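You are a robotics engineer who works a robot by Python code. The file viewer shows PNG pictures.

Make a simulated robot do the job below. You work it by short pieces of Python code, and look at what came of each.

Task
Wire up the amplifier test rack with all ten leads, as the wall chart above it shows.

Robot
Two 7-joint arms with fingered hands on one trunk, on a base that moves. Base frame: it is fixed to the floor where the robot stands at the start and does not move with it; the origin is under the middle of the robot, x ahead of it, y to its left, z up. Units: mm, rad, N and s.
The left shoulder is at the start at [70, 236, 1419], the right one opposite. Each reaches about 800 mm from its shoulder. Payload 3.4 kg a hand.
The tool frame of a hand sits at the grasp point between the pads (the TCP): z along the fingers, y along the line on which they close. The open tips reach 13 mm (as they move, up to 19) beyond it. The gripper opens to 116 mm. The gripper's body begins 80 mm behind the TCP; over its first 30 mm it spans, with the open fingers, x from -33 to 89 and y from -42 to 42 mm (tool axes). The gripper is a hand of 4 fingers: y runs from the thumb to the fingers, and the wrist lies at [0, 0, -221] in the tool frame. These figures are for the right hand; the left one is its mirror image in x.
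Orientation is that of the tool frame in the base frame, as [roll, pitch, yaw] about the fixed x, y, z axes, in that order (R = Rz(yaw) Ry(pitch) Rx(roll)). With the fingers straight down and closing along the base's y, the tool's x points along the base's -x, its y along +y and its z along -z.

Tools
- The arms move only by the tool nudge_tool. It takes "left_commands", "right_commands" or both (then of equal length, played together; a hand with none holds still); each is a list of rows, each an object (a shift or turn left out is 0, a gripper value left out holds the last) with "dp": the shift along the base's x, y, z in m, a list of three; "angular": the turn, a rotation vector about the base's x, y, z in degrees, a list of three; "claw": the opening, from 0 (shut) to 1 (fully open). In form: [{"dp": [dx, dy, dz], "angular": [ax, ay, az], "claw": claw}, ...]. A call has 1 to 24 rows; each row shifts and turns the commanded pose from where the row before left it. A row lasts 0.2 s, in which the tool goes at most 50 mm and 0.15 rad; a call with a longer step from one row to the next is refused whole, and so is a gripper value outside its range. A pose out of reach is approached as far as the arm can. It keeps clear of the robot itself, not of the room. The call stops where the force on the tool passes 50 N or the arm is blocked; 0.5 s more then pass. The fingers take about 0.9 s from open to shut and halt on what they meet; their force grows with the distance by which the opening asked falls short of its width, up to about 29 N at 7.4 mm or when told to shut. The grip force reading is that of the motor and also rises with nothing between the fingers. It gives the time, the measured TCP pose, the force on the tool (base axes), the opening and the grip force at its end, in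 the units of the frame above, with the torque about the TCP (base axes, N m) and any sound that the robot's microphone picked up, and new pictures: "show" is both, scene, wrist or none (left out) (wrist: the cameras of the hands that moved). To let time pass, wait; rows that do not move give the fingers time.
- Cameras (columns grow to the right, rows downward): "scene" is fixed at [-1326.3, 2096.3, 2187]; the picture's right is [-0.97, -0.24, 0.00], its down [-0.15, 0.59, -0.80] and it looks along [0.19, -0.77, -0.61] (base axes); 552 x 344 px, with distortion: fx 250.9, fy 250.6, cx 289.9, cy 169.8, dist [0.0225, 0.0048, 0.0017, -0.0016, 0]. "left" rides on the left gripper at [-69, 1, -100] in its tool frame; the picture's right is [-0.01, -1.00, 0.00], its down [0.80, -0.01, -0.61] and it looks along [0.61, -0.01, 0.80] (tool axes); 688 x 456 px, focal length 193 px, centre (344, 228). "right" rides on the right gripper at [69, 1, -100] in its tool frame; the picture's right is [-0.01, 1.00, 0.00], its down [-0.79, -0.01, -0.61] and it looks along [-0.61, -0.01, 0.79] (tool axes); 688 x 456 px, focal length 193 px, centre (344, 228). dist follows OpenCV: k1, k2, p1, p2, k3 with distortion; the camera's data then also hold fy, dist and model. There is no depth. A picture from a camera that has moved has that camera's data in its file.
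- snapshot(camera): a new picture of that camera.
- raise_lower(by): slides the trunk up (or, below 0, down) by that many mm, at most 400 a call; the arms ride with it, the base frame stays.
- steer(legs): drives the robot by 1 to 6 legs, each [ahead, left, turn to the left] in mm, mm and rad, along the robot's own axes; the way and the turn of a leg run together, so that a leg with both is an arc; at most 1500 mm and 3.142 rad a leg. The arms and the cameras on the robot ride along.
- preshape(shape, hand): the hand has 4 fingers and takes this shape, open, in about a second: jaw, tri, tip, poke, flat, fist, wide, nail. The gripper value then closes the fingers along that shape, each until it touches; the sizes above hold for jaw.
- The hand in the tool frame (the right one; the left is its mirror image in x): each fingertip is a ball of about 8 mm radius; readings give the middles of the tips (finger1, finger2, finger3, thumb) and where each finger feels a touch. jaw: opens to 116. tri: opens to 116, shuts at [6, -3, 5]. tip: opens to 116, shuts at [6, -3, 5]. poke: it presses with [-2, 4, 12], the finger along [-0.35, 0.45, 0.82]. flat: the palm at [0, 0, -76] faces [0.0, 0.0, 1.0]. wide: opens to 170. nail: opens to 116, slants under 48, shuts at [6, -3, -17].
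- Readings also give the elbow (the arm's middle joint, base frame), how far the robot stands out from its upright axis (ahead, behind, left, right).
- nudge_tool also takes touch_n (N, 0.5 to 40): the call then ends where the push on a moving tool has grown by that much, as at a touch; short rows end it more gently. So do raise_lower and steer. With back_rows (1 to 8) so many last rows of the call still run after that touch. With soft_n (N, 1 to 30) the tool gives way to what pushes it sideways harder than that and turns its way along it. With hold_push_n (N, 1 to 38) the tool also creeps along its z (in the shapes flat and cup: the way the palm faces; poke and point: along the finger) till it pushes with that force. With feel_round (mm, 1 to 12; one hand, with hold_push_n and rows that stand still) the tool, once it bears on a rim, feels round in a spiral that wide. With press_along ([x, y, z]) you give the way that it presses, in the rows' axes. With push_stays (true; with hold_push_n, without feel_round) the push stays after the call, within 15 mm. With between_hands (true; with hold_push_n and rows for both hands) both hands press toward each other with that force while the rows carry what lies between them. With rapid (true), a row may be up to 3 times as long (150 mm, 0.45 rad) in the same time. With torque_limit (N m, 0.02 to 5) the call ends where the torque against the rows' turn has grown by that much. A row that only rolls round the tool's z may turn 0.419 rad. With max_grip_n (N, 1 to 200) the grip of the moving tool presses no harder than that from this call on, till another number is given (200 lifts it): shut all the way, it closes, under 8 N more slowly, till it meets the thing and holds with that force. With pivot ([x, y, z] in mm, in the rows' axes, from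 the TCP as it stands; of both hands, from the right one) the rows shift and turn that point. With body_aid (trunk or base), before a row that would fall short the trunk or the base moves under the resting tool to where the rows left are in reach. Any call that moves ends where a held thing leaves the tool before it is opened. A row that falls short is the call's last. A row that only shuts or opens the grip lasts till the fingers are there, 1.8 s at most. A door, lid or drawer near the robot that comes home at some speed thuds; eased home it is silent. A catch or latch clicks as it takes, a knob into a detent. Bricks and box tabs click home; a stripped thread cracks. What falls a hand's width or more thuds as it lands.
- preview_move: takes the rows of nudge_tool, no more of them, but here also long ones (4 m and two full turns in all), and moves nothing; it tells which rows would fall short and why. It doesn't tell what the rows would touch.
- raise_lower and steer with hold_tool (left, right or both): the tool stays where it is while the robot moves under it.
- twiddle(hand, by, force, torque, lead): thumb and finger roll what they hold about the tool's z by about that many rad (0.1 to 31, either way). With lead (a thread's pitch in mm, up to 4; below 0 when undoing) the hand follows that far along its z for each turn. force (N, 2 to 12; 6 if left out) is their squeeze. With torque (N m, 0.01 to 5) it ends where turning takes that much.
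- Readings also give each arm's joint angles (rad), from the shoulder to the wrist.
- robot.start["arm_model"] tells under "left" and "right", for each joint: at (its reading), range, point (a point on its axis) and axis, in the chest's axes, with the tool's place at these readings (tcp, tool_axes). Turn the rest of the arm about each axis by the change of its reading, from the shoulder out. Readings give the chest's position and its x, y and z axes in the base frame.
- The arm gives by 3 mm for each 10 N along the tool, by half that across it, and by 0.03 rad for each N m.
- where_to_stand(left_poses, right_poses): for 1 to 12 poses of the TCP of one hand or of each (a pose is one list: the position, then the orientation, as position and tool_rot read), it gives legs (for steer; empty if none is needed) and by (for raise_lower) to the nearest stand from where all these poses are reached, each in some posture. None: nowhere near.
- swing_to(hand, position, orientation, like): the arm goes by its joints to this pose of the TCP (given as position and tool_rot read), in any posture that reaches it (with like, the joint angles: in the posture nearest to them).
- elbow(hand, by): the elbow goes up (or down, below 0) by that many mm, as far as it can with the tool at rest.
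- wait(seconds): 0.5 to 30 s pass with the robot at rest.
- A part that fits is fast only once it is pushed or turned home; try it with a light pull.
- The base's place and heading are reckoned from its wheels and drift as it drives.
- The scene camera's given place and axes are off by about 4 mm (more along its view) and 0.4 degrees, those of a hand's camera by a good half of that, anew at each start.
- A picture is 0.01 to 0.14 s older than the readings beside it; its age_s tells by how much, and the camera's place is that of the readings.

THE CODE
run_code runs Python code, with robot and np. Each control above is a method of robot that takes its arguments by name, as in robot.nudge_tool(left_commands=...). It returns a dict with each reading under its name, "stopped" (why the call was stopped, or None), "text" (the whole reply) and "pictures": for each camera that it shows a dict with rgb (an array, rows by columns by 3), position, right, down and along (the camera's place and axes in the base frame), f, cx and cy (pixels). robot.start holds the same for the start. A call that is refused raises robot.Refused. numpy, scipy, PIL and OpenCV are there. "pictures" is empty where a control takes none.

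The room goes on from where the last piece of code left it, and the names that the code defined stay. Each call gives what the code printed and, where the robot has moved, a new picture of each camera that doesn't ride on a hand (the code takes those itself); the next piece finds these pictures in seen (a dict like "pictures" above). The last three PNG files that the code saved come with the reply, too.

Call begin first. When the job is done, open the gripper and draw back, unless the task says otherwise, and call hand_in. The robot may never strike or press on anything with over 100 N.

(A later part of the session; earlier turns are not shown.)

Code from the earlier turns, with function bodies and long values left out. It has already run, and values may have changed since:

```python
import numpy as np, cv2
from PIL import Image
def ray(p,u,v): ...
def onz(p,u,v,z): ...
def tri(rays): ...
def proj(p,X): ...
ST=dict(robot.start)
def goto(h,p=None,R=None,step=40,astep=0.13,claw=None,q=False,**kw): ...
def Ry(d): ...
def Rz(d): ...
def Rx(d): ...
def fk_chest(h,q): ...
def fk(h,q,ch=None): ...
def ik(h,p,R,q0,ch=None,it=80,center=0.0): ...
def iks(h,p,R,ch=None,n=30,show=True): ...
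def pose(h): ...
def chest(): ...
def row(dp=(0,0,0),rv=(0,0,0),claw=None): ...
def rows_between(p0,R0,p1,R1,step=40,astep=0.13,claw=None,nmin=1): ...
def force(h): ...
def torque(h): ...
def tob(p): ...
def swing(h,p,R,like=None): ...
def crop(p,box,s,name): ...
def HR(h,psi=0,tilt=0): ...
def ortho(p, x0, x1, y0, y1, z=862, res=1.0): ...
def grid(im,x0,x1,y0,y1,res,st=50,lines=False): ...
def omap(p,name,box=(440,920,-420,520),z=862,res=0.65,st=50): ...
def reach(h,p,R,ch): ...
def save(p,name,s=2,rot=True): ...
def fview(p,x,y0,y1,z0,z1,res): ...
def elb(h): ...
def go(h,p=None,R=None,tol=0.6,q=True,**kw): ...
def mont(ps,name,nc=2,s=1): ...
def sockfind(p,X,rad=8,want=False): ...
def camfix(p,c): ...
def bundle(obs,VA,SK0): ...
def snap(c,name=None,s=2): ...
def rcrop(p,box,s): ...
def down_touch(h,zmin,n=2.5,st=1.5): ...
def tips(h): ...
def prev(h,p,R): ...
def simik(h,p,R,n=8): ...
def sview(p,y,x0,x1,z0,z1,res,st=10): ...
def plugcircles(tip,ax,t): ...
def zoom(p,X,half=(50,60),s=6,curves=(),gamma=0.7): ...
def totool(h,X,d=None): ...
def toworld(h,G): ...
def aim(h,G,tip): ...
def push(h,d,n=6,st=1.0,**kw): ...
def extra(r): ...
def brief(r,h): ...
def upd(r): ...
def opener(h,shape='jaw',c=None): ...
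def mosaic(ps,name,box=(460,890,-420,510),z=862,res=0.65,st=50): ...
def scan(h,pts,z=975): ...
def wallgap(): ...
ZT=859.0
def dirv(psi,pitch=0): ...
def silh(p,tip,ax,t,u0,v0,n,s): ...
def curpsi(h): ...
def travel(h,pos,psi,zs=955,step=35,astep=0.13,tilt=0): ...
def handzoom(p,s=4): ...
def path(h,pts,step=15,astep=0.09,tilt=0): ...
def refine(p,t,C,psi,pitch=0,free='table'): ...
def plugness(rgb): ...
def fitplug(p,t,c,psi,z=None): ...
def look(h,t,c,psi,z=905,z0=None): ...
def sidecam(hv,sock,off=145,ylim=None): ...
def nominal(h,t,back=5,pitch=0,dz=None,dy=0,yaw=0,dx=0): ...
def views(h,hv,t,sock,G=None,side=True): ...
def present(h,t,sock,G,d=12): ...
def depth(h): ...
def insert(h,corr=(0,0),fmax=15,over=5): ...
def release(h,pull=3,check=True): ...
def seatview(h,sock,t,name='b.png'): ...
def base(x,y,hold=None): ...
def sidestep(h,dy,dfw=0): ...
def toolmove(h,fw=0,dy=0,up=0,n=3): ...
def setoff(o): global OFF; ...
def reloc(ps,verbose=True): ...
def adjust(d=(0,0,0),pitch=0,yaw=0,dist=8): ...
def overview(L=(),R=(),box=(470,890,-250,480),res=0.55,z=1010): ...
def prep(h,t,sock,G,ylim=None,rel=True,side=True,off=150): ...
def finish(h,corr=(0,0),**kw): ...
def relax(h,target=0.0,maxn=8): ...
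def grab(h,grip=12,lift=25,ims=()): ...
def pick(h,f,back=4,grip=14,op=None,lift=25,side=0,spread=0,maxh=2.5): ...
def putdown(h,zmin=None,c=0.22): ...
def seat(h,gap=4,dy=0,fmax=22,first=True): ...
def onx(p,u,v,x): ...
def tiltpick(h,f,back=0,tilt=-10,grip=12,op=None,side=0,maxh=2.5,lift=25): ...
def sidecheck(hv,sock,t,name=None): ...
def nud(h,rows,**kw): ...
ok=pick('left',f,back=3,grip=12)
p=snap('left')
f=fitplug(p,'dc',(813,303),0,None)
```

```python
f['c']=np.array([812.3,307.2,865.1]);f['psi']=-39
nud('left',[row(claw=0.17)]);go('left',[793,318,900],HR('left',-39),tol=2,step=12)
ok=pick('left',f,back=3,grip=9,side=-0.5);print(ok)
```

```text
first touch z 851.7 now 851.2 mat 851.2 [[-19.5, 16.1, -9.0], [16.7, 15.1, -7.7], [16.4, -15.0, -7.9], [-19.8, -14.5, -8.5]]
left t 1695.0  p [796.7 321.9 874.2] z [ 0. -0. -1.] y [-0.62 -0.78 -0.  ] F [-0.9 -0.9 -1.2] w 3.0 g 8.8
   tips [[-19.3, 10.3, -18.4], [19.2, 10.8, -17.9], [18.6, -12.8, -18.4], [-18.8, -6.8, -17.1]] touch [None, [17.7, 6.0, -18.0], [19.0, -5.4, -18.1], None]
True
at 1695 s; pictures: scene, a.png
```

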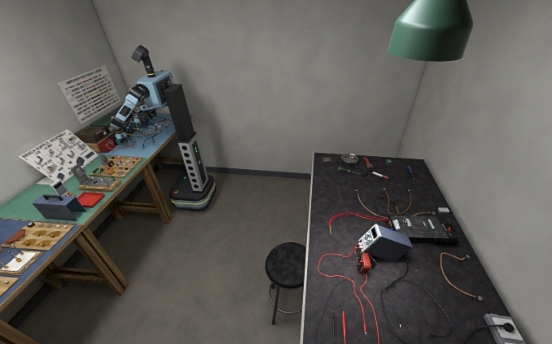

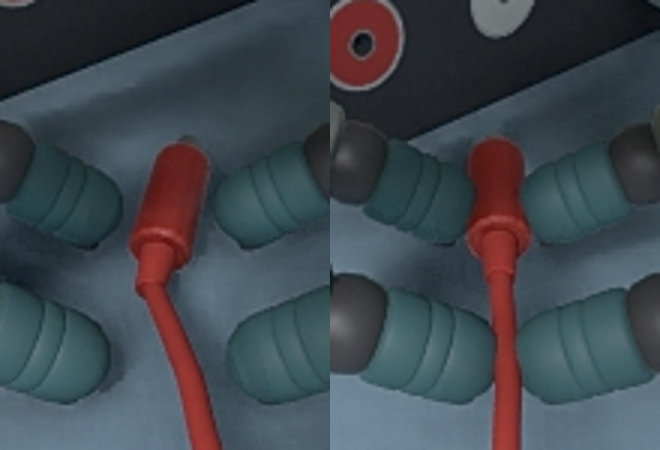

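```python
path('left',[(800,304,882,0)],step=10);tips('left')
present('left','dc','radio_dc',nominal('left','dc',back=4,dz=-16.5));views('left','right','dc','radio_dc');tips('left')
```

```text
left t 1696.9  p [798.3 303.2 883. ] z [-0. -0. -1.] y [-0.01 -1.    0.  ] F [ 0.6 -0.4  0.1] w 3.0 g 9.2
   tips [[-19.3, 10.3, -18.4], [19.2, 10.8, -17.9], [18.6, -12.8, -18.4], [-18.8, -6.8, -17.1]] touch [None, [18.0, 5.8, -18.4], [18.9, -5.8, -17.6], None]
left t 1699.3  p [818.9 300.7 880.3] z [-0.01 -0.   -1.  ] y [-0.01 -1.    0.  ] F [-0.3 -0.1  0.5] w 3.0 g 9.0
tip-socket [-12.2  -2.4   0.5] axis [ 1.   -0.01 -0.01]
   tips [[-19.3, 10.3, -18.4], [19.2, 10.8, -17.9], [18.6, -12.8, -18.4], [-18.8, -6.8, -17.1]] touch [None, [17.1, 5.8, -17.7], [19.2, -5.7, -18.3], None]
at 1699 s; pictures: scene, a.png
```

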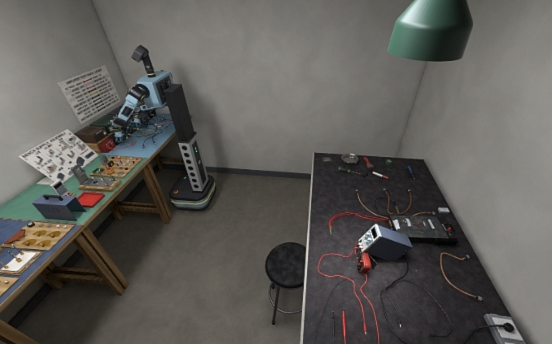

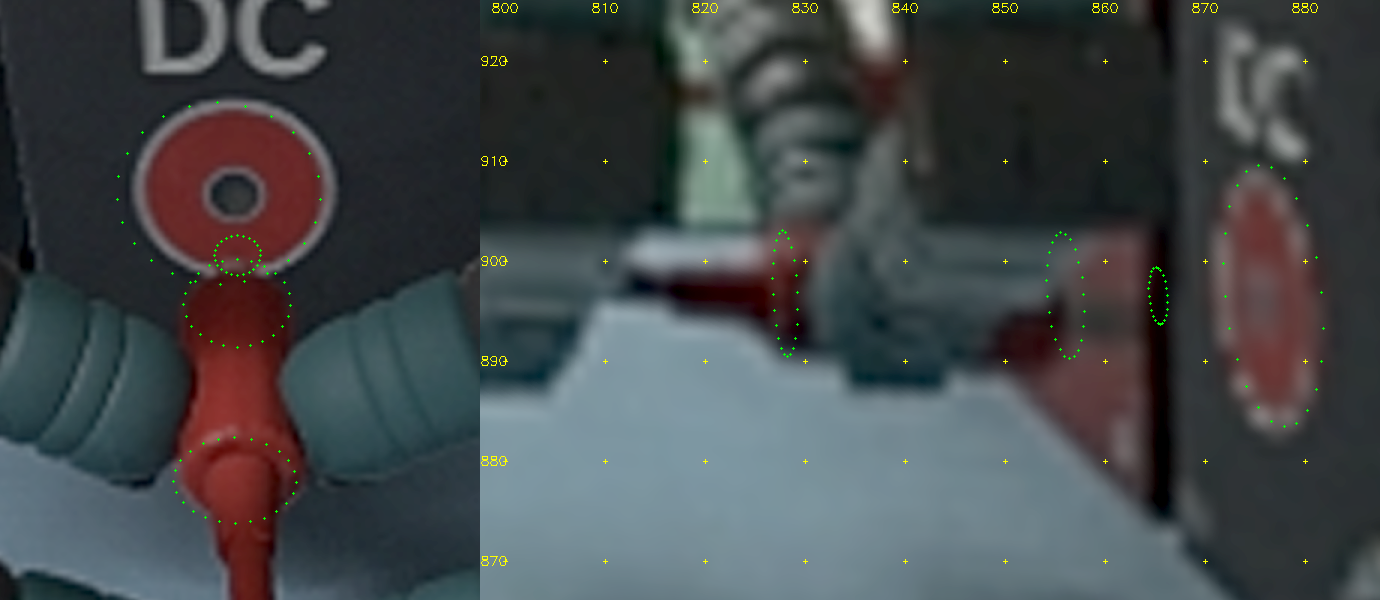

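```python
adjust((-1.0,1.9,-3),pitch=-5.5,yaw=0.5)
views('left','right','dc','radio_dc');tips('left')
```

```text
left t 1701.7  p [823.3 301.4 877.4] z [ 0.09 -0.   -1.  ] y [-0.01 -1.    0.  ] F [ 1.  -0.5  0.3] w 3.0 g 9.1
tip-socket [-10.3   0.1  -1. ] axis [ 1.  0. -0.]
   tips [[-19.3, 10.3, -18.4], [19.2, 10.8, -17.9], [18.6, -12.8, -18.4], [-18.8, -6.8, -17.1]] touch [None, [17.4, 5.9, -18.1], [19.3, -5.8, -17.1], None]
at 1702 s; pictures: scene, a.png
```

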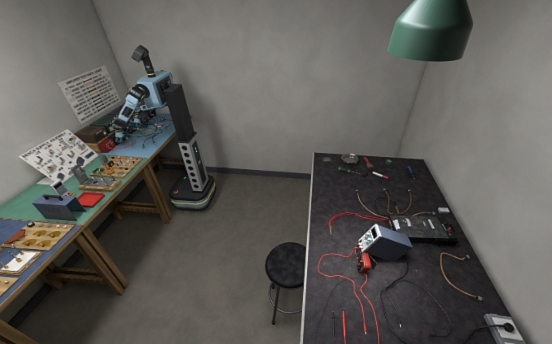

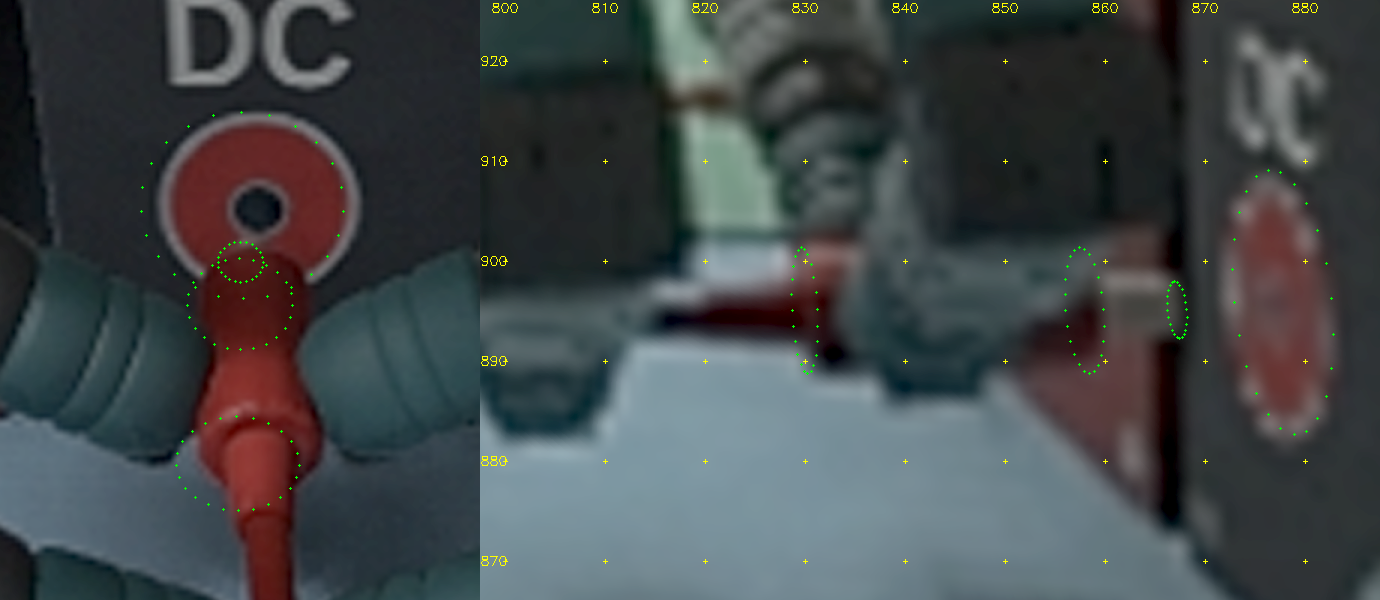

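```python
nud('left',[row([2.5,-0.1,-0.1])]*2+[row(claw=0.0)],max_grip_n=12)
finish('left',(-0.2,-0.1),fmax=16)
```

```text
d [-2.3  0.2 -0.1] F [-0.5 -0.5 -0.2]
  d [-0.7  0.8 -1.1] F [ 0.3 -0.  -0.1] g 11.3 
  d [ 0.2  0.3 -0.7] F [ 0.3 -0.3  0.5] g 12.4 
  d [ 2.8 -0.9  0.2] F [-1.9  0.7 -0.1] g 12.7 
  d [ 2.9 -0.4  0.4] F [-4.   0.4 -0.7] g 11.6 
  d [ 5.5 -0.7  0.5] F [-6.4 -0.2 -1.8] g 12.2 
  d [ 6.7 -0.7  0.2] F [-8.7 -0.1  0. ] g 11.9 
  d [ 7.4 -1.4  1. ] F [-12.2   0.4  -0.4] g 11.5 
   >>> heard snap at 1712.0
  d [ 9.5 -0.9  0.4] F [-9.5  0.7  0. ] g 12.0 
  d [10.9 -1.4 -0.9] F [-9.5  1.4  0. ]
SNAP
   pull 2.3
   pull moved -0.2
at 1721 s; pictures: scene, b.png
```

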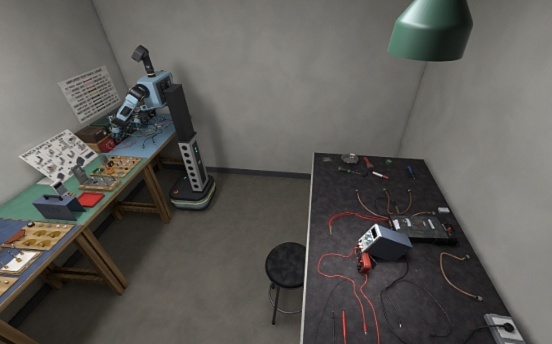

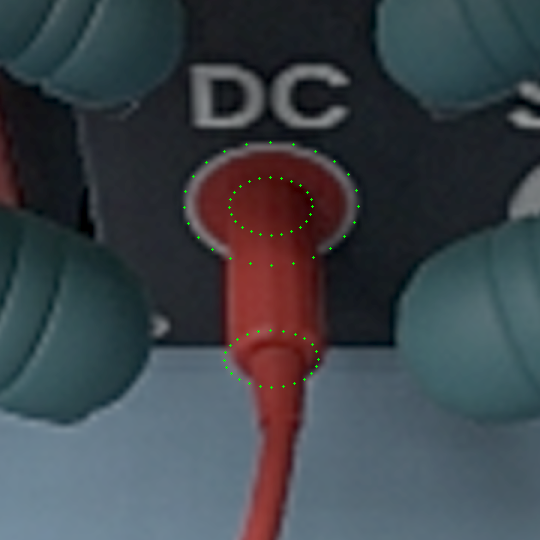

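```python
sidecheck('right','radio_dc','dc','b.png')
goto('right',[750,90,1000],HR('right',40,20));travel('right',[720,-120,1010],0,zs=1000)
M=overview(R=[(780,-90),(680,-90)],L=[(800,340),(670,350),(680,150),(800,130)],box=(500,890,-250,500),res=0.55)
```

```text
right t 1723.1  p [751.7  89.9 999.9] z [ 0.26  0.22 -0.94] y [-0.64  0.77  0.  ] F [ 0.4 -0.8 -0.3] w 114.7 g 0.0
at 1740 s; pictures: scene, b.png, a.png
```

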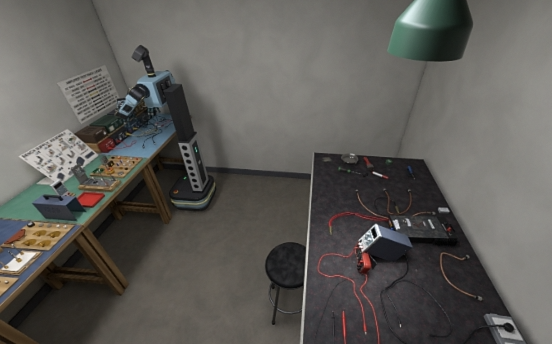

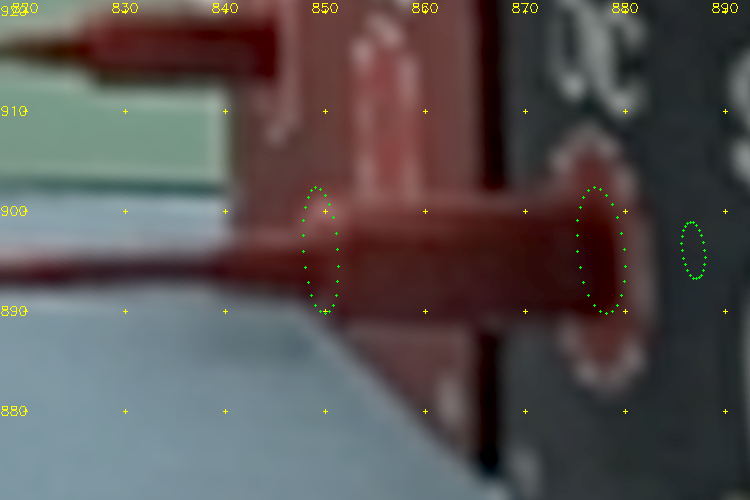

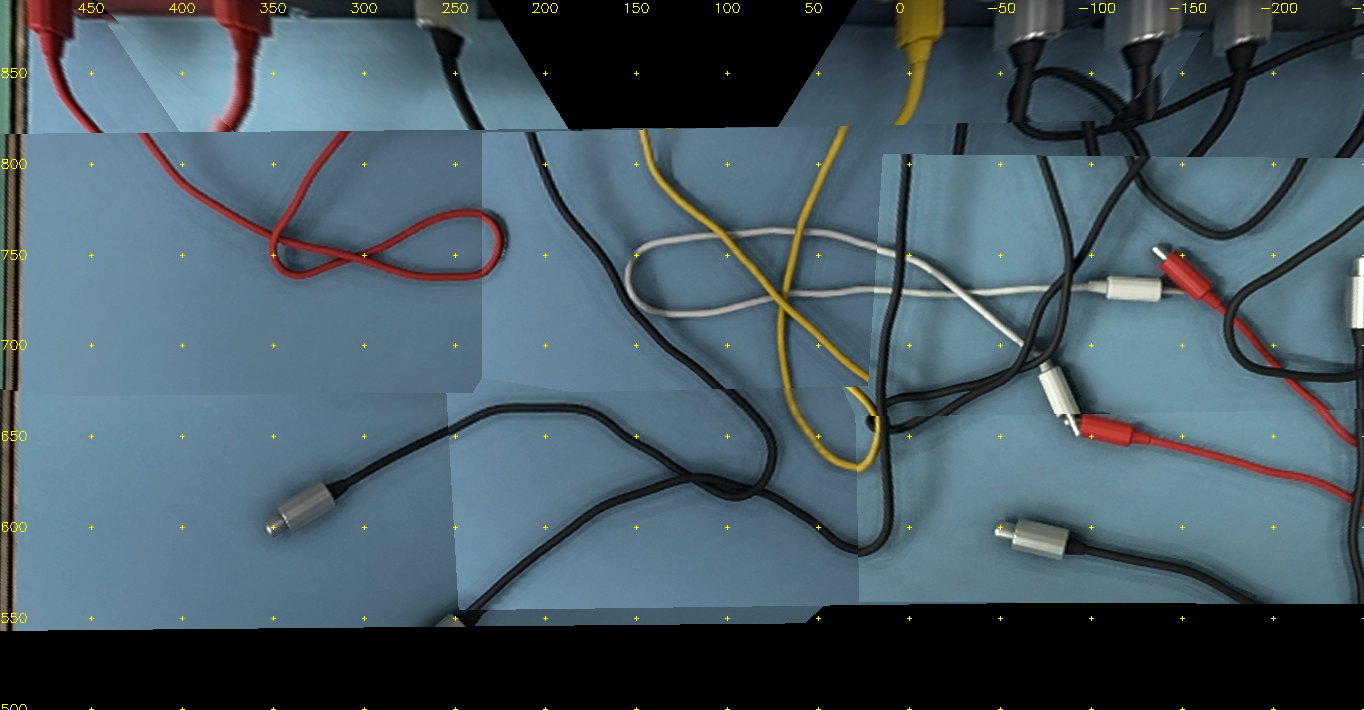

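```python
h='left'
travel('right',[660,-260,1000],0,zs=1000)
travel(h,[720,125,960],-85,zs=960)
go(h,[719,118,912],HR(h,-85),tol=2,step=20)
p=snap(h);omap(p,'a.png',(660,800,20,190),ZT+2,0.18);print(ST['left_shape'],ST['trunk travel left (down, up)'],chest()[0])
```

```text
nail [-927.0, 13.0] [ 352.72  159.93 1420.5 ]
at 1747 s; pictures: scene, a.png
```

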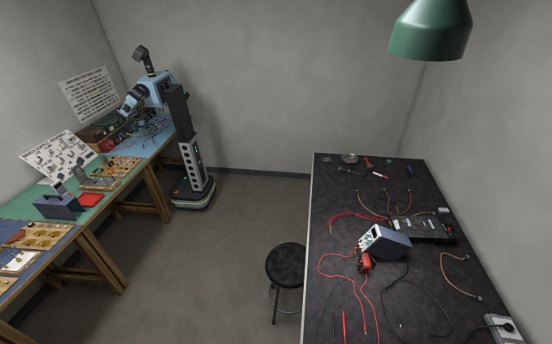

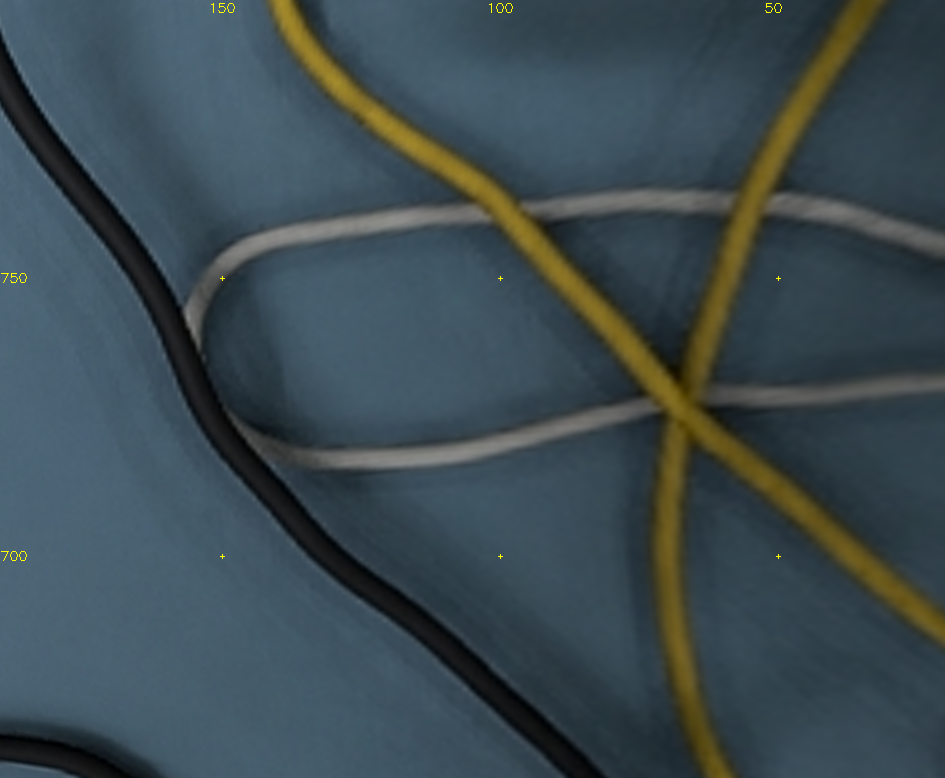

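```python
R=HR(h,-82,-16);P=np.array([719.7,104,ZT+9.9])-R@np.array([19,0,-17.5])
nud(h,[row(claw=0.1)]);go(h,P+[0,0,22],R,tol=1,step=15)
nud(h,[row([0,0,-2.5])]*10,touch_n=2.5);r=nud(h,[row()]*3,hold_push_n=3);print(pose(h)[0][2]-P[2]);p1=snap(h)
r=nud(h,[row(claw=0.0)]+[row()]*2,max_grip_n=8,hold_push_n=3);brief(r,h)
r=nud(h,[row([0,0,6])]*6);brief(r,h);p2=snap(h)
mont([cv2.resize(np.ascontiguousarray(p['rgb'][::-1,::-1]),(688,456)) for p in (p1,p2)],'a.png',2)
```

```text
5.784969918397678
left t 1756.7  p [717.4 128.9 862.3] z [-0.04  0.28 -0.96] y [-0.99 -0.14 -0.  ] F [ 0.4 -0.7 -0.2] w 0.0 g 8.1
left t 1758.3  p [717.1 128.7 896.7] z [-0.03  0.28 -0.96] y [-0.99 -0.14 -0.01] F [-0.1 -1.  -0.4] w 0.0 g 8.1
at 1758 s; pictures: scene, a.png
```

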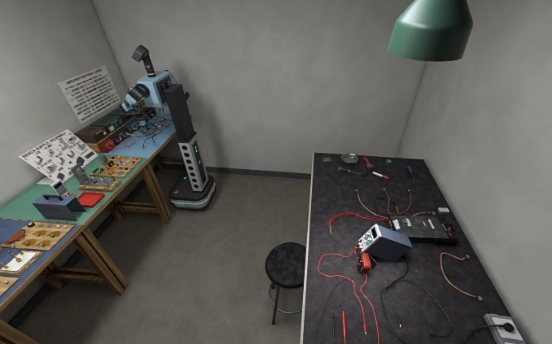

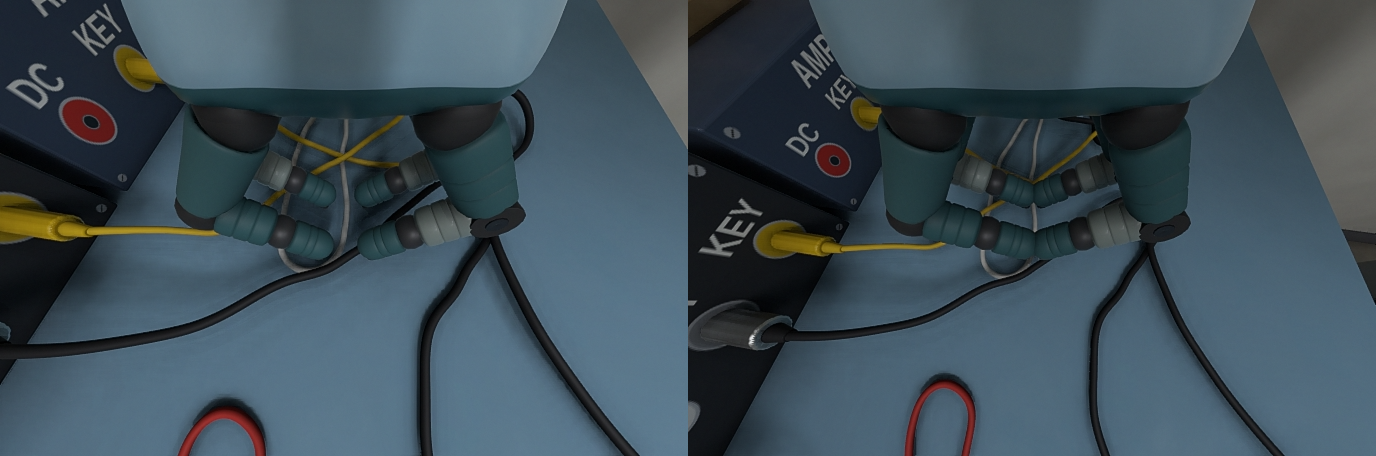

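```python
nud(h,[row(claw=0.09)]);go(h,P+[0,0,15],R,tol=1,step=15)
r=nud(h,[row([0,0,-2])]*10,touch_n=3.5);brief(r,h);print(pose(h)[0][2]-P[2]);tips(h)
r=nud(h,[row()]*5,hold_push_n=4);brief(r,h);print(pose(h)[0][2]-P[2]);tips(h);p1=snap(h)
mont([handzoom(p1,4)],'a.png',1)
```

```text
left t 1763.1  p [715.6 125.9 865.4] z [-0.04  0.27 -0.96] y [-0.99 -0.14 -0.  ] F [ 0.6 -0.2 -0.2] w 11.2 g 0.0
8.084969918397633
   tips [[-19.3, 14.1, -18.2], [19.0, 12.9, -18.2], [19.2, -13.6, -17.3], [-18.4, -13.9, -18.1]] touch None
left t 1763.6  p [716.1 127.4 866.1] z [-0.04  0.27 -0.96] y [-0.99 -0.14 -0.  ] F [-0.9  0.   0.3] w 11.2 g 0.1
8.784969918397678
   tips [[-19.3, 14.1, -18.2], [19.0, 12.9, -18.2], [19.2, -13.6, -17.3], [-18.4, -13.9, -18.1]] touch None
at 1764 s; pictures: scene, a.png
```

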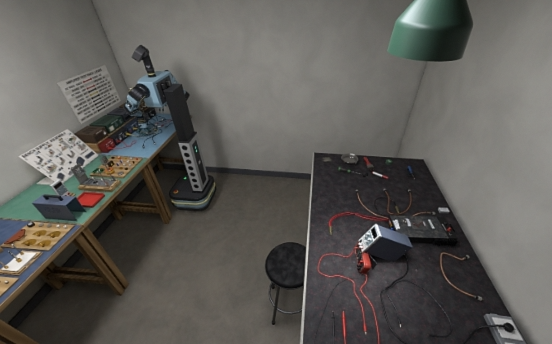

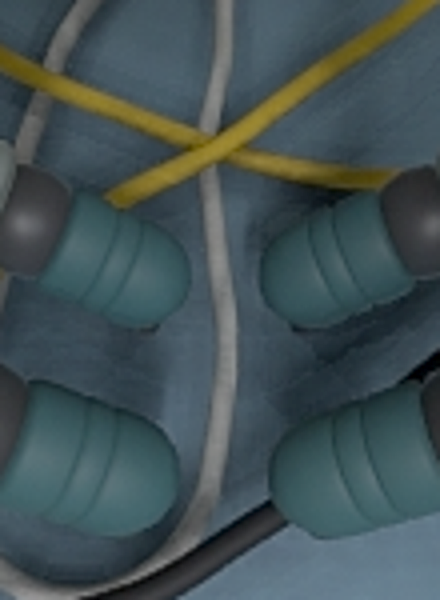

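```python
print(r['text']);print(robot.preview_move(left_commands=[row([0,0,-5])]*3)['text']);print(ST['left_joint angles'])
```

```text
time_s: 1763.6
left_position: [690.6, 228.2, 866.1]
left_tool_rot: [-3.139, 0.277, -1.288]
left_wrist_force: [-0.9, -0.1, 0.3]
left_torque: [-0.04, -0.03, 0.01]
left_width: 11.2
left_grip_force: 0.1
left_shape: nail
left_fingertips: [[-19.3, 14.1, -18.2], [19.0, 12.9, -18.2], [19.2, -13.6, -17.3], [-18.4, -13.9, -18.1]]
left_joint angles: [0.841, -0.278, -1.838, 0.691, 1.03, -1.307, -1.778]
left_elbow: [558.0, 378.1, 1246.9]
left hand out of reach, approached as far as the arm can: row 1 (row 1: the arm would meet the robot's body; short by 0.0 mm and 0.0 rad)
right_position: [689.1, -161.9, 1010.7]
right_tool_rot: [3.14, 0.002, -2.998]
right_wrist_force: [-1.4, -0.7, 0.0]
right_torque: [0.01, 0.02, -0.01]
right_width: 114.7
right_grip_force: 0.1
right_shape: jaw
right_fingertips: [[19.0, 66.1, 4.4], [-18.9, 66.2, 4.3], [-19.3, -66.2, 3.8], [17.6, -66.1, 3.9]]
right_joint angles: [-0.347, 0.429, 0.414, 2.037, 0.536, -1.815, -1.716]
right_elbow: [385.9, -145.2, 1181.9]
left joints allow a turn about the tool's z of: [1.222, -1.571]
trunk travel left (down, up): [-927.0, 13.0]
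robot x, y, heading: [323.4, 213.1, 0.143]
stands out: [439.0, 263.0, 299.0, 496.0]
chest position: [326.1, 208.4, 1420.3]
chest axes: [[0.9898, 0.1422, -0.0017], [-0.1422, 0.9898, 0.0016], [0.0019, -0.0014, 1.0]]
left hand would fall short: row 1, 2, 3 (row 1: the arm would meet the robot's body; short by 4.0 mm and 0.0 rad; the last pose is in reach with the trunk moved by -100.0 mm; with body_aid the robot looks for a place from which the rows are in reach)
left fingertips at the last pose, as now bent (base frame): [[674.0, 237.0, 873.0], [685.0, 202.0, 862.0], [710.0, 209.0, 862.0], [700.0, 244.0, 873.0]]
[0.841, -0.278, -1.838, 0.691, 1.03, -1.307, -1.778]
at 1764 s; pictures: scene
```

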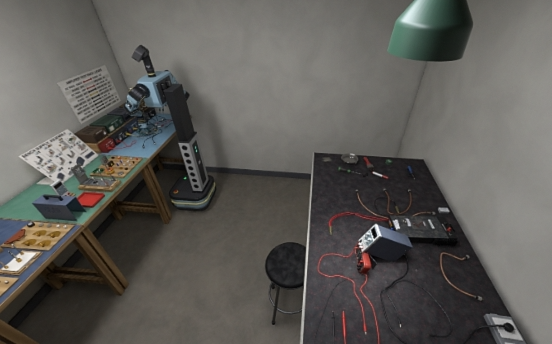

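```python
nud(h,[row([0,2,10])]*3)
go('right',[700,-200,1010],HR('right',0),tol=5)
base(345,118,hold='both');print(wallgap(),elb('right').round())
print(prev(h,P-[0,0,4],R))
go(h,P+[0,0,15],R,tol=1,step=15);p0=snap(h)
r=nud(h,[row([0,0,-2])]*10,touch_n=3);brief(r,h);print(pose(h)[0][2]-P[2])
r=nud(h,[row()]*4,hold_push_n=4);brief(r,h);print(pose(h)[0][2]-P[2]);tips(h);p1=snap(h)
mont([handzoom(p0,4),handzoom(p1,4)],'a.png',2)
```

```text
base [344.5 115.4   0. ] None L [714. 134. 896.] R [ 699. -199. 1010.]
138.01932297228075 [ 401. -211. 1162.]
every row is in reach
True
left t 1772.9 STOP:stopped in row 10 (left hand): the force on the tool changed by as much as was asked p [716.9 124.9 857.9] z [-0.05  0.27 -0.96] y [-0.99 -0.14  0.01] F [-1.1 -0.5  0.8] w 11.6 g 0.1
0.5849699183976327
left t 1773.9  p [716.8 124.9 857.8] z [-0.04  0.27 -0.96] y [-0.99 -0.14  0.01] F [ 0.6 -1.2  4. ] w 11.6 g 0.1
0.48496991839760994
   tips [[-19.5, 12.9, -19.0], [19.0, 12.9, -18.2], [18.7, -12.9, -17.5], [-18.4, -13.9, -18.1]] touch [None, [22.9, 10.0, -8.5], [22.9, -10.4, -9.0], None]
at 1774 s; pictures: scene, a.png
```

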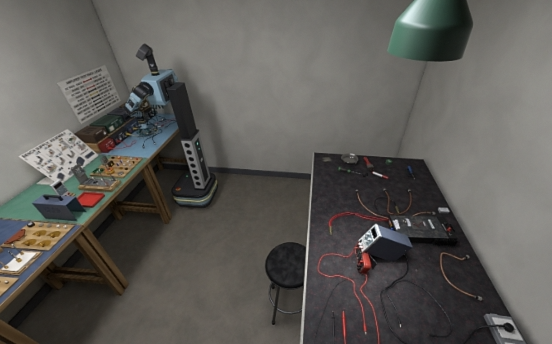

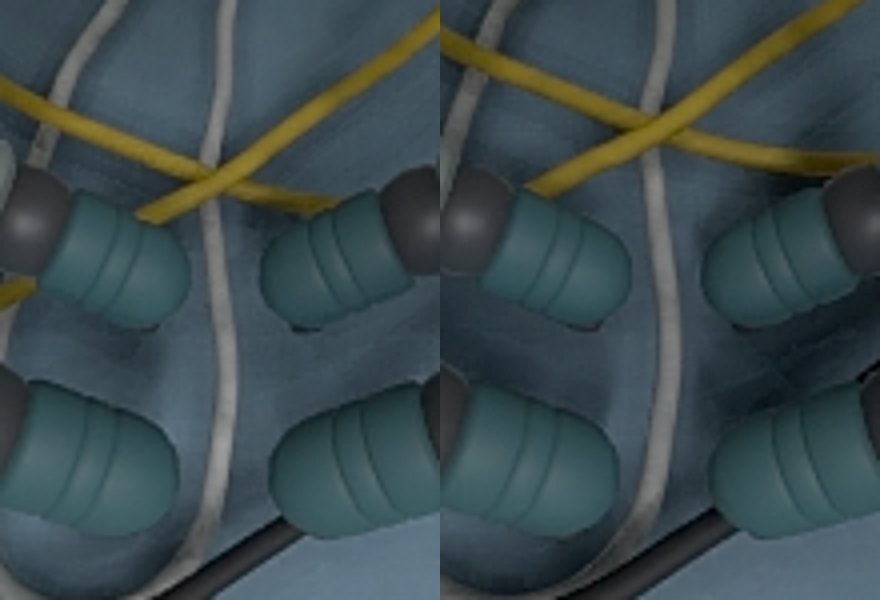

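```python
r=nud(h,[row(claw=0.0)]+[row()]*2,max_grip_n=8,hold_push_n=4);brief(r,h);p1=snap(h)
r=nud(h,[row([0,0,6])]*6);brief(r,h);p2=snap(h)
mont([handzoom(p1,3),cv2.resize(np.ascontiguousarray(p2['rgb'][::-1,::-1]),(679,450))],'a.png',2) if False else Image.fromarray(np.hstack([handzoom(p2,4),cv2.resize(np.ascontiguousarray(p2['rgb'][::-1,::-1]),(905,600))])).save('a.png')
```

```text
left t 1775.6  p [716.6 125.4 858.4] z [-0.04  0.27 -0.96] y [-0.99 -0.14  0.01] F [1.3 0.3 3.2] w 0.1 g 8.2
left t 1777.4  p [718.2 125.5 892.4] z [-0.05  0.27 -0.96] y [-0.99 -0.14  0.01] F [ 0.2 -0.  -0.6] w 0.1 g 8.1
at 1778 s; pictures: scene, a.png
```

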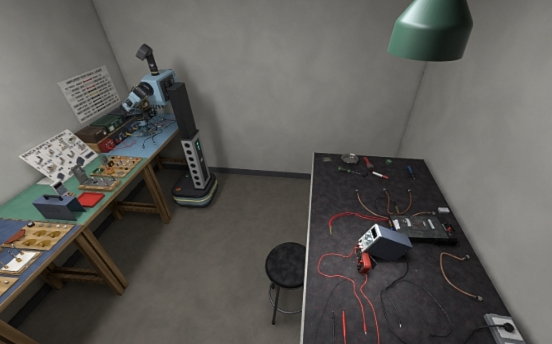

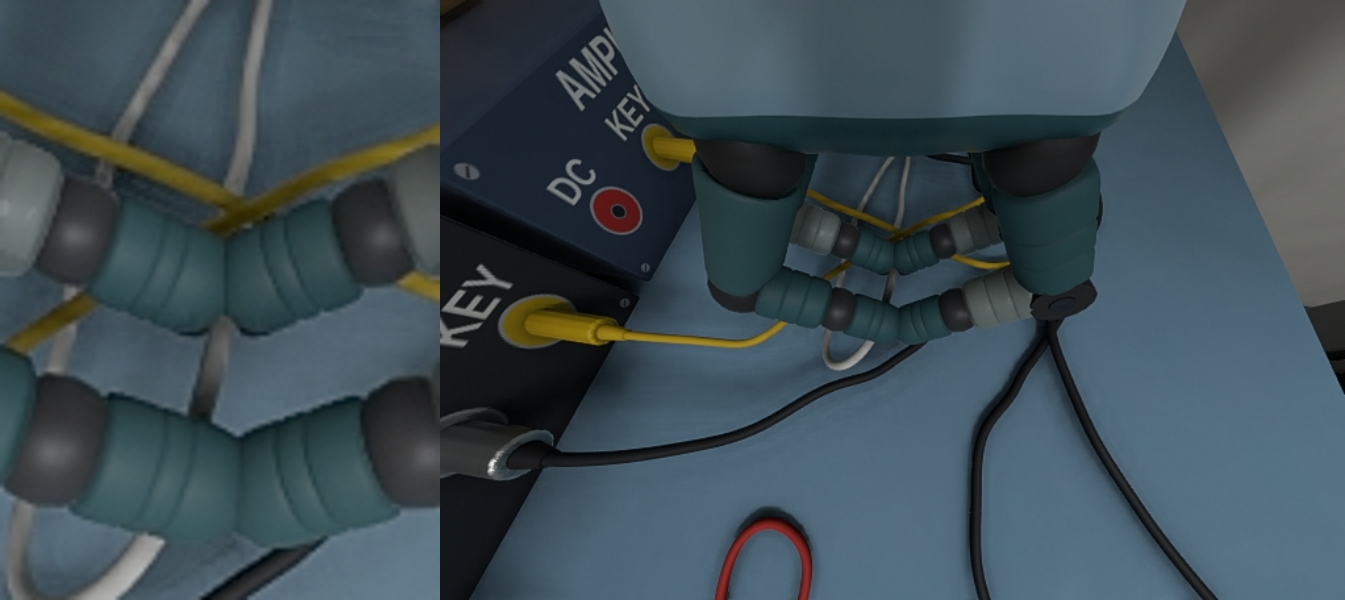

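```python
go('right',[650,-200,1020],HR('right',55,35),tol=5);print(wallgap(),elb('right').round())
def two(name='a.png'):
    ps=[snap('left'),snap('right')]
    mont([cv2.resize(np.ascontiguousarray(p['rgb'][::-1,::-1]),(688,456)) for p in ps],name,2);return ps
r=goto(h,[718,105,1010],HR(h,-82,0),step=5,astep=0.03,touch_n=2.5);ps=two()
```

```text
51.94396938114966 [ 281. -241. 1217.]
left t 1787.9  p [ 715.7  105.7 1011. ] z [-0.    0.01 -1.  ] y [-0.99 -0.14 -0.  ] F [-0.6  0.6 -0.7] w 0.1 g 8.5
at 1788 s; pictures: scene, a.png
```

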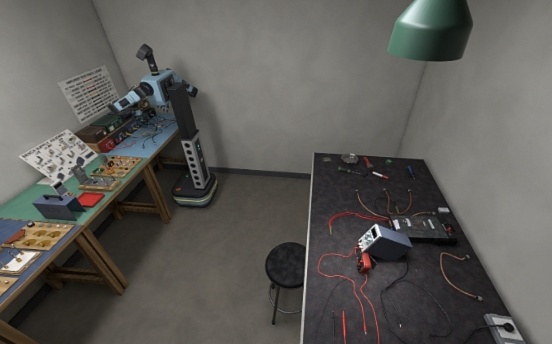

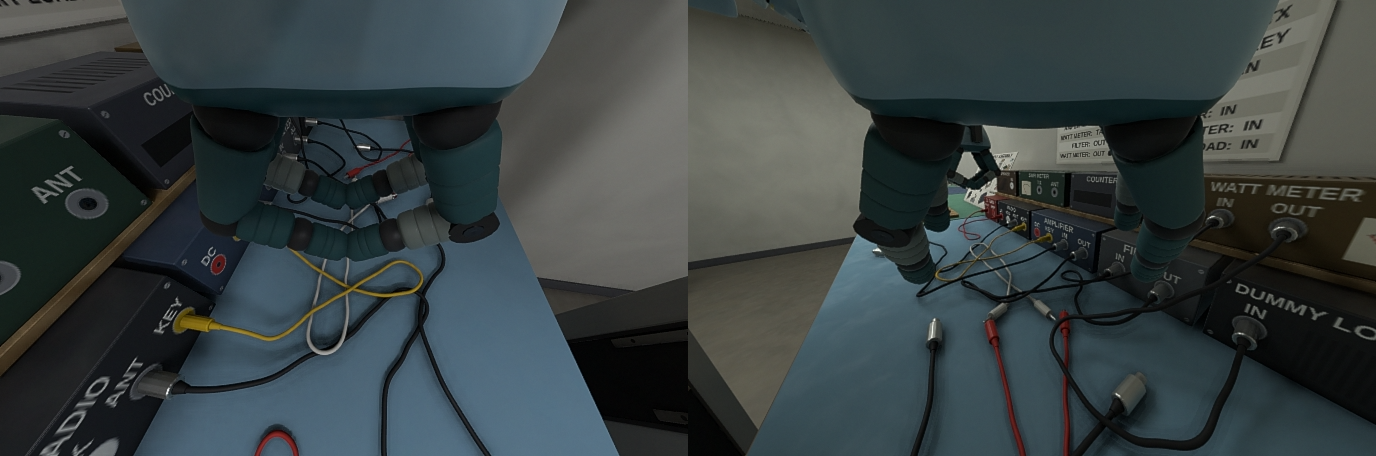

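```python
upd(robot.preshape(shape='jaw',hand=h))
go(h,[722,165,915],HR(h,-85),tol=2,step=25);pa=snap(h)
go(h,[735,215,900],HR(h,-85,35),tol=2,step=25);pb=snap(h)
travel(h,[700,150,930],0,zs=930);go(h,[690,150,900],HR(h,0,20),tol=2,step=25);pc=snap(h)
box=(680,800,80,200)
ims=[grid(ortho(p,*box,ZT+2,0.26),*box,0.26,20) for p in (pa,pb,pc)]
Image.fromarray(np.hstack(ims)).save('a.png');print([p['position'].round() for p in (pa,pb,pc)])
```

```text
[array([ 715.,  238., 1015.]), array([725., 333., 943.]), array([586., 149., 969.])]
at 1800 s; pictures: scene, a.png
```

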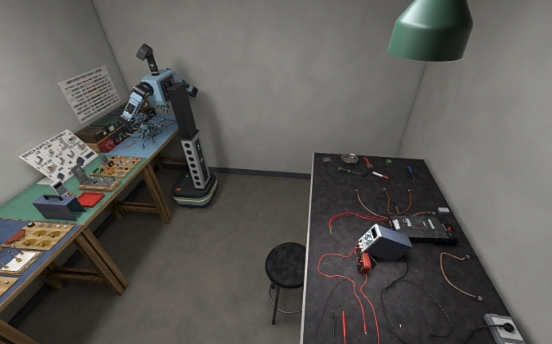

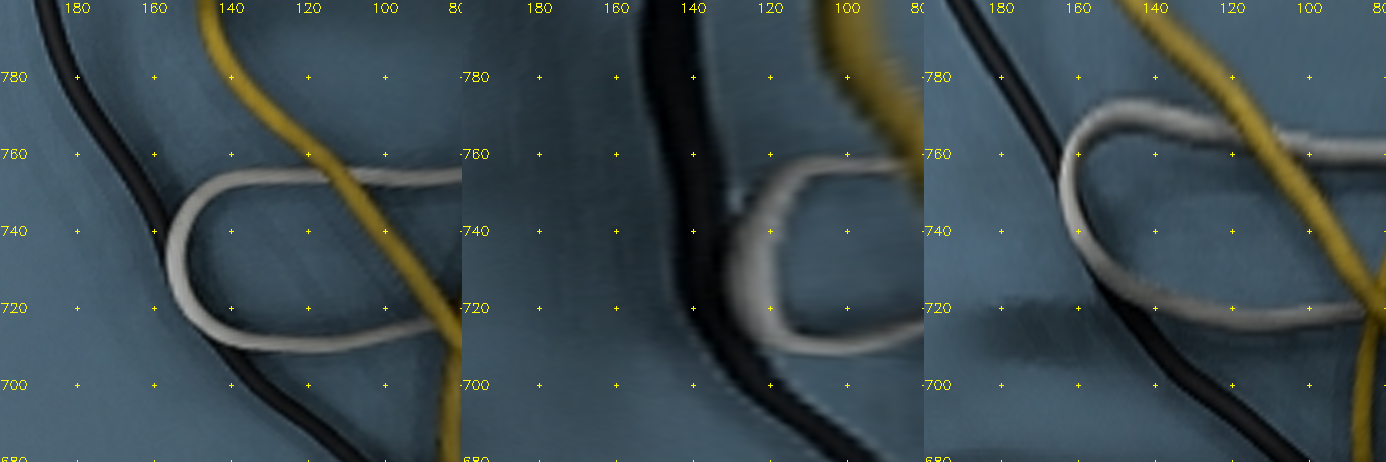

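```python
R=HR(h,3);P=np.array([730.4,162,875.3])-R@np.array([19,0,4.5])
go(h,P+[0,0,22],R,tol=1,step=15);nud(h,[row(claw=0.11)]);p0=snap(h)
r=goto(h,P,R,step=2.5,touch_n=2.5);go(h,P,R,tol=0.7);p1=snap(h)
r=nud(h,[row(claw=0.0),row(),row()],max_grip_n=7);brief(r,h);tips(h)
r=nud(h,[row([0,0,6])]*6);brief(r,h);p2=snap(h)
mont([handzoom(p,4) for p in (p0,p1,p2)],'a.png',3)
```

```text
left t 1808.0  p [709.7 160.3 880.4] z [-0.01 -0.01 -1.  ] y [ 0.05 -1.    0.01] F [ 0.1 -0.3  0.5] w 12.2 g 0.0
left t 1810.9  p [711.1 161.8 878.5] z [ 0.01 -0.01 -1.  ] y [ 0.05 -1.    0.01] F [-0.3 -0.6  0.5] w 0.0 g 6.4
   tips [[-18.3, 6.9, 7.4], [19.4, 8.8, 7.1], [18.7, -8.1, 6.6], [-20.0, -3.9, 6.3]] touch None
left t 1812.6  p [711.3 162.  914.6] z [ 0.01 -0.01 -1.  ] y [ 0.05 -1.    0.01] F [ 0.5  0.  -1.4] w 0.0 g 6.6
at 1813 s; pictures: scene, a.png
```

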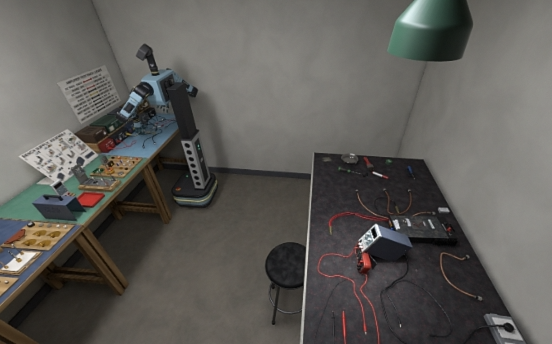

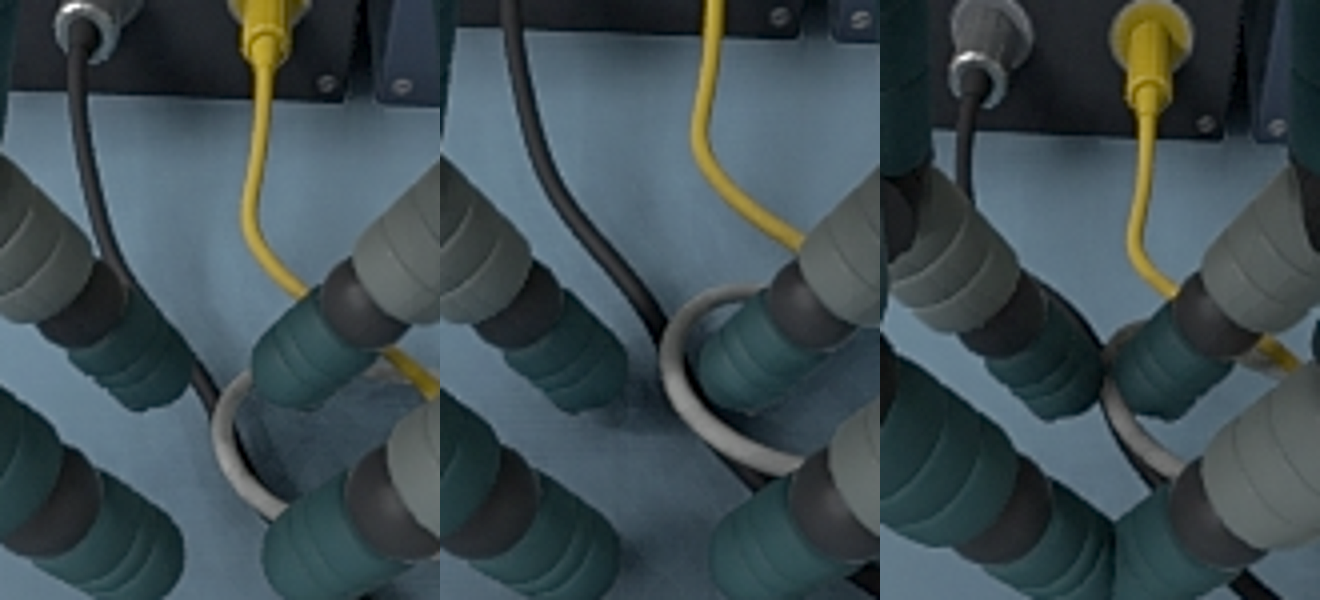

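```python
r=nud(h,[row([0,-2,5])]*4,max_grip_n=4)
go('right',[640,-30,930],HR('right',60,40),tol=5);print(wallgap(),elb('right').round())
ps=two();X=pose(h)[0]+[19,0,-5]
Image.fromarray(zoom(ps[1],X,half=(60,50),s=7,curves=[])).save('b.png')
```

```text
155.307757333467 [ 283. -199. 1192.]
at 1819 s; pictures: scene, a.png, b.png
```

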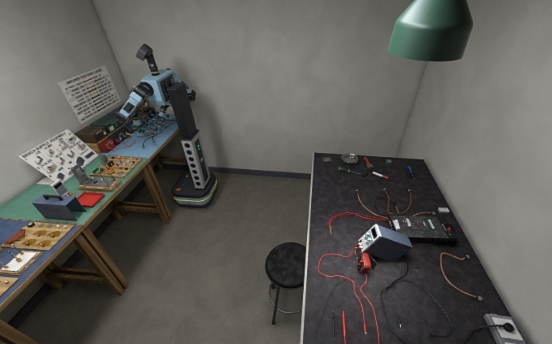

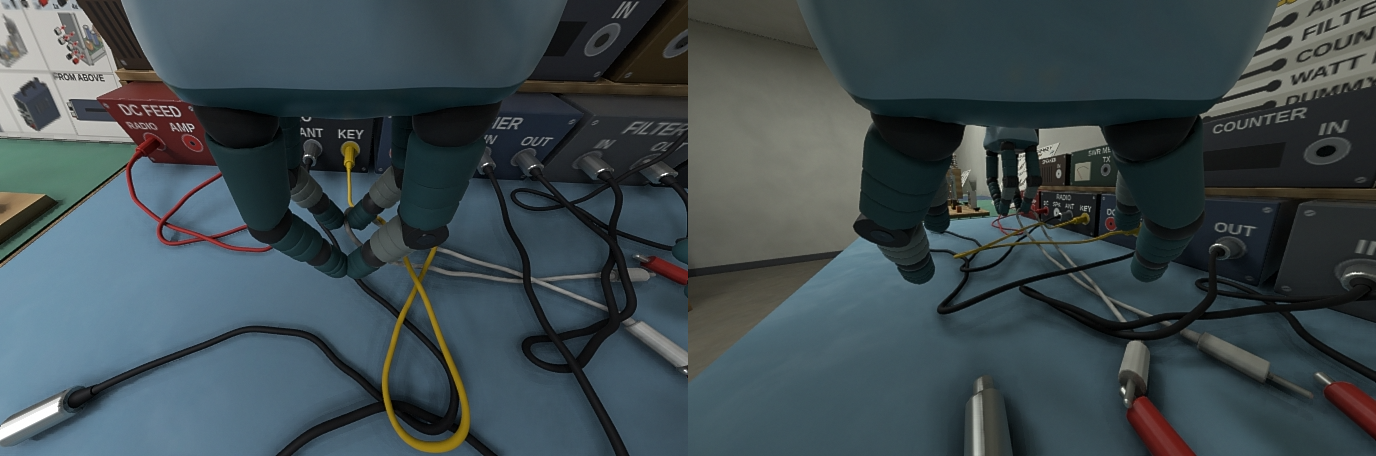

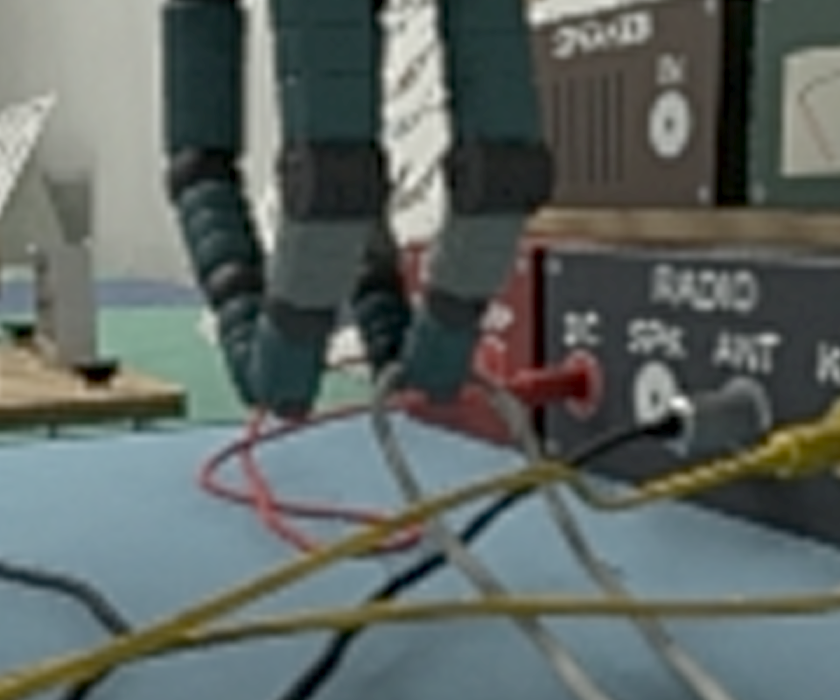

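```python
go('right',[620,-190,1000],HR('right',45,35),tol=5);print(wallgap(),elb('right').round())
r=goto(h,[700,100,1040],HR(h,0),step=5,astep=0.03,touch_n=2.5,max_grip_n=6);ps=two()
```

```text
79.65597739093704 [ 232. -243. 1250.]
left t 1827.8  p [ 700.    99.1 1039. ] z [ 0.  0. -1.] y [ 0.01 -1.   -0.  ] F [ 0.6 -0.2 -0.9] w 0.0 g 6.2
at 1828 s; pictures: scene, a.png
```

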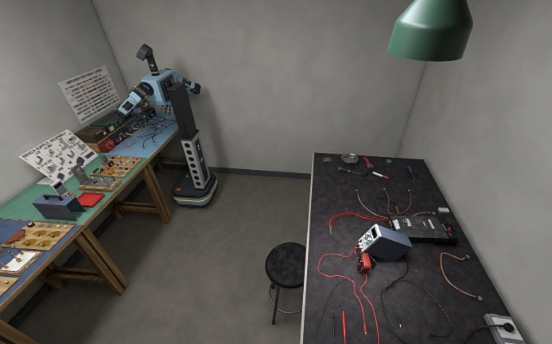

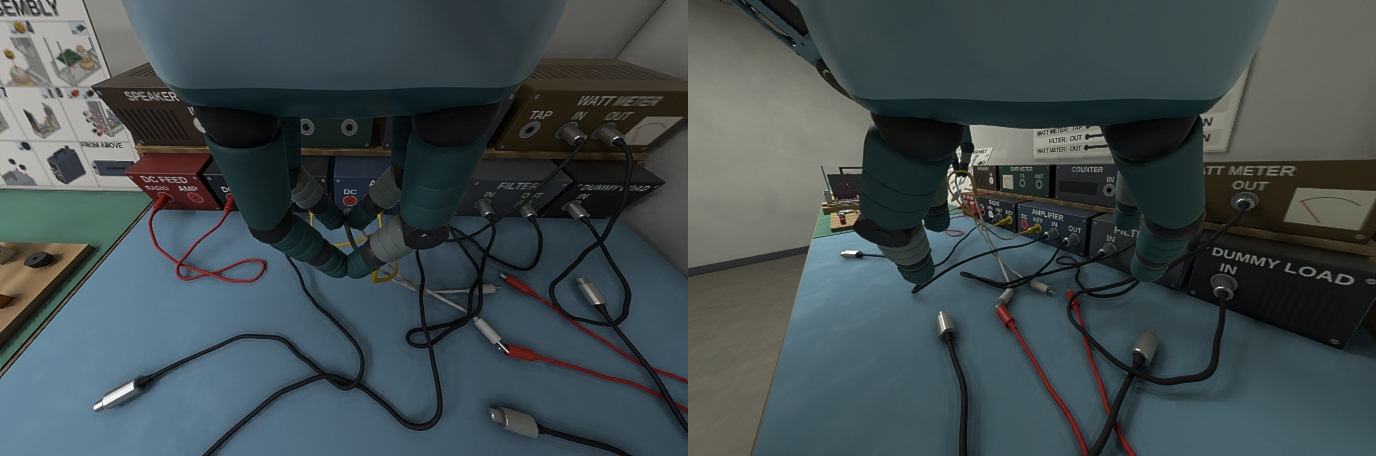

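```python
go('right',[640,-130,960],HR('right',75,60),tol=5);print(wallgap(),elb('right').round())
ps=two();X=np.array([720,90,960.])
Image.fromarray(zoom(ps[1],X,half=(90,100),s=4,curves=[])).save('b.png')
```

```text
FAR OFF 37.790144606360045 0.34961785895176306 []
49.73347650260371 [ 274. -286. 1252.]
at 1832 s; pictures: scene, a.png, b.png
```

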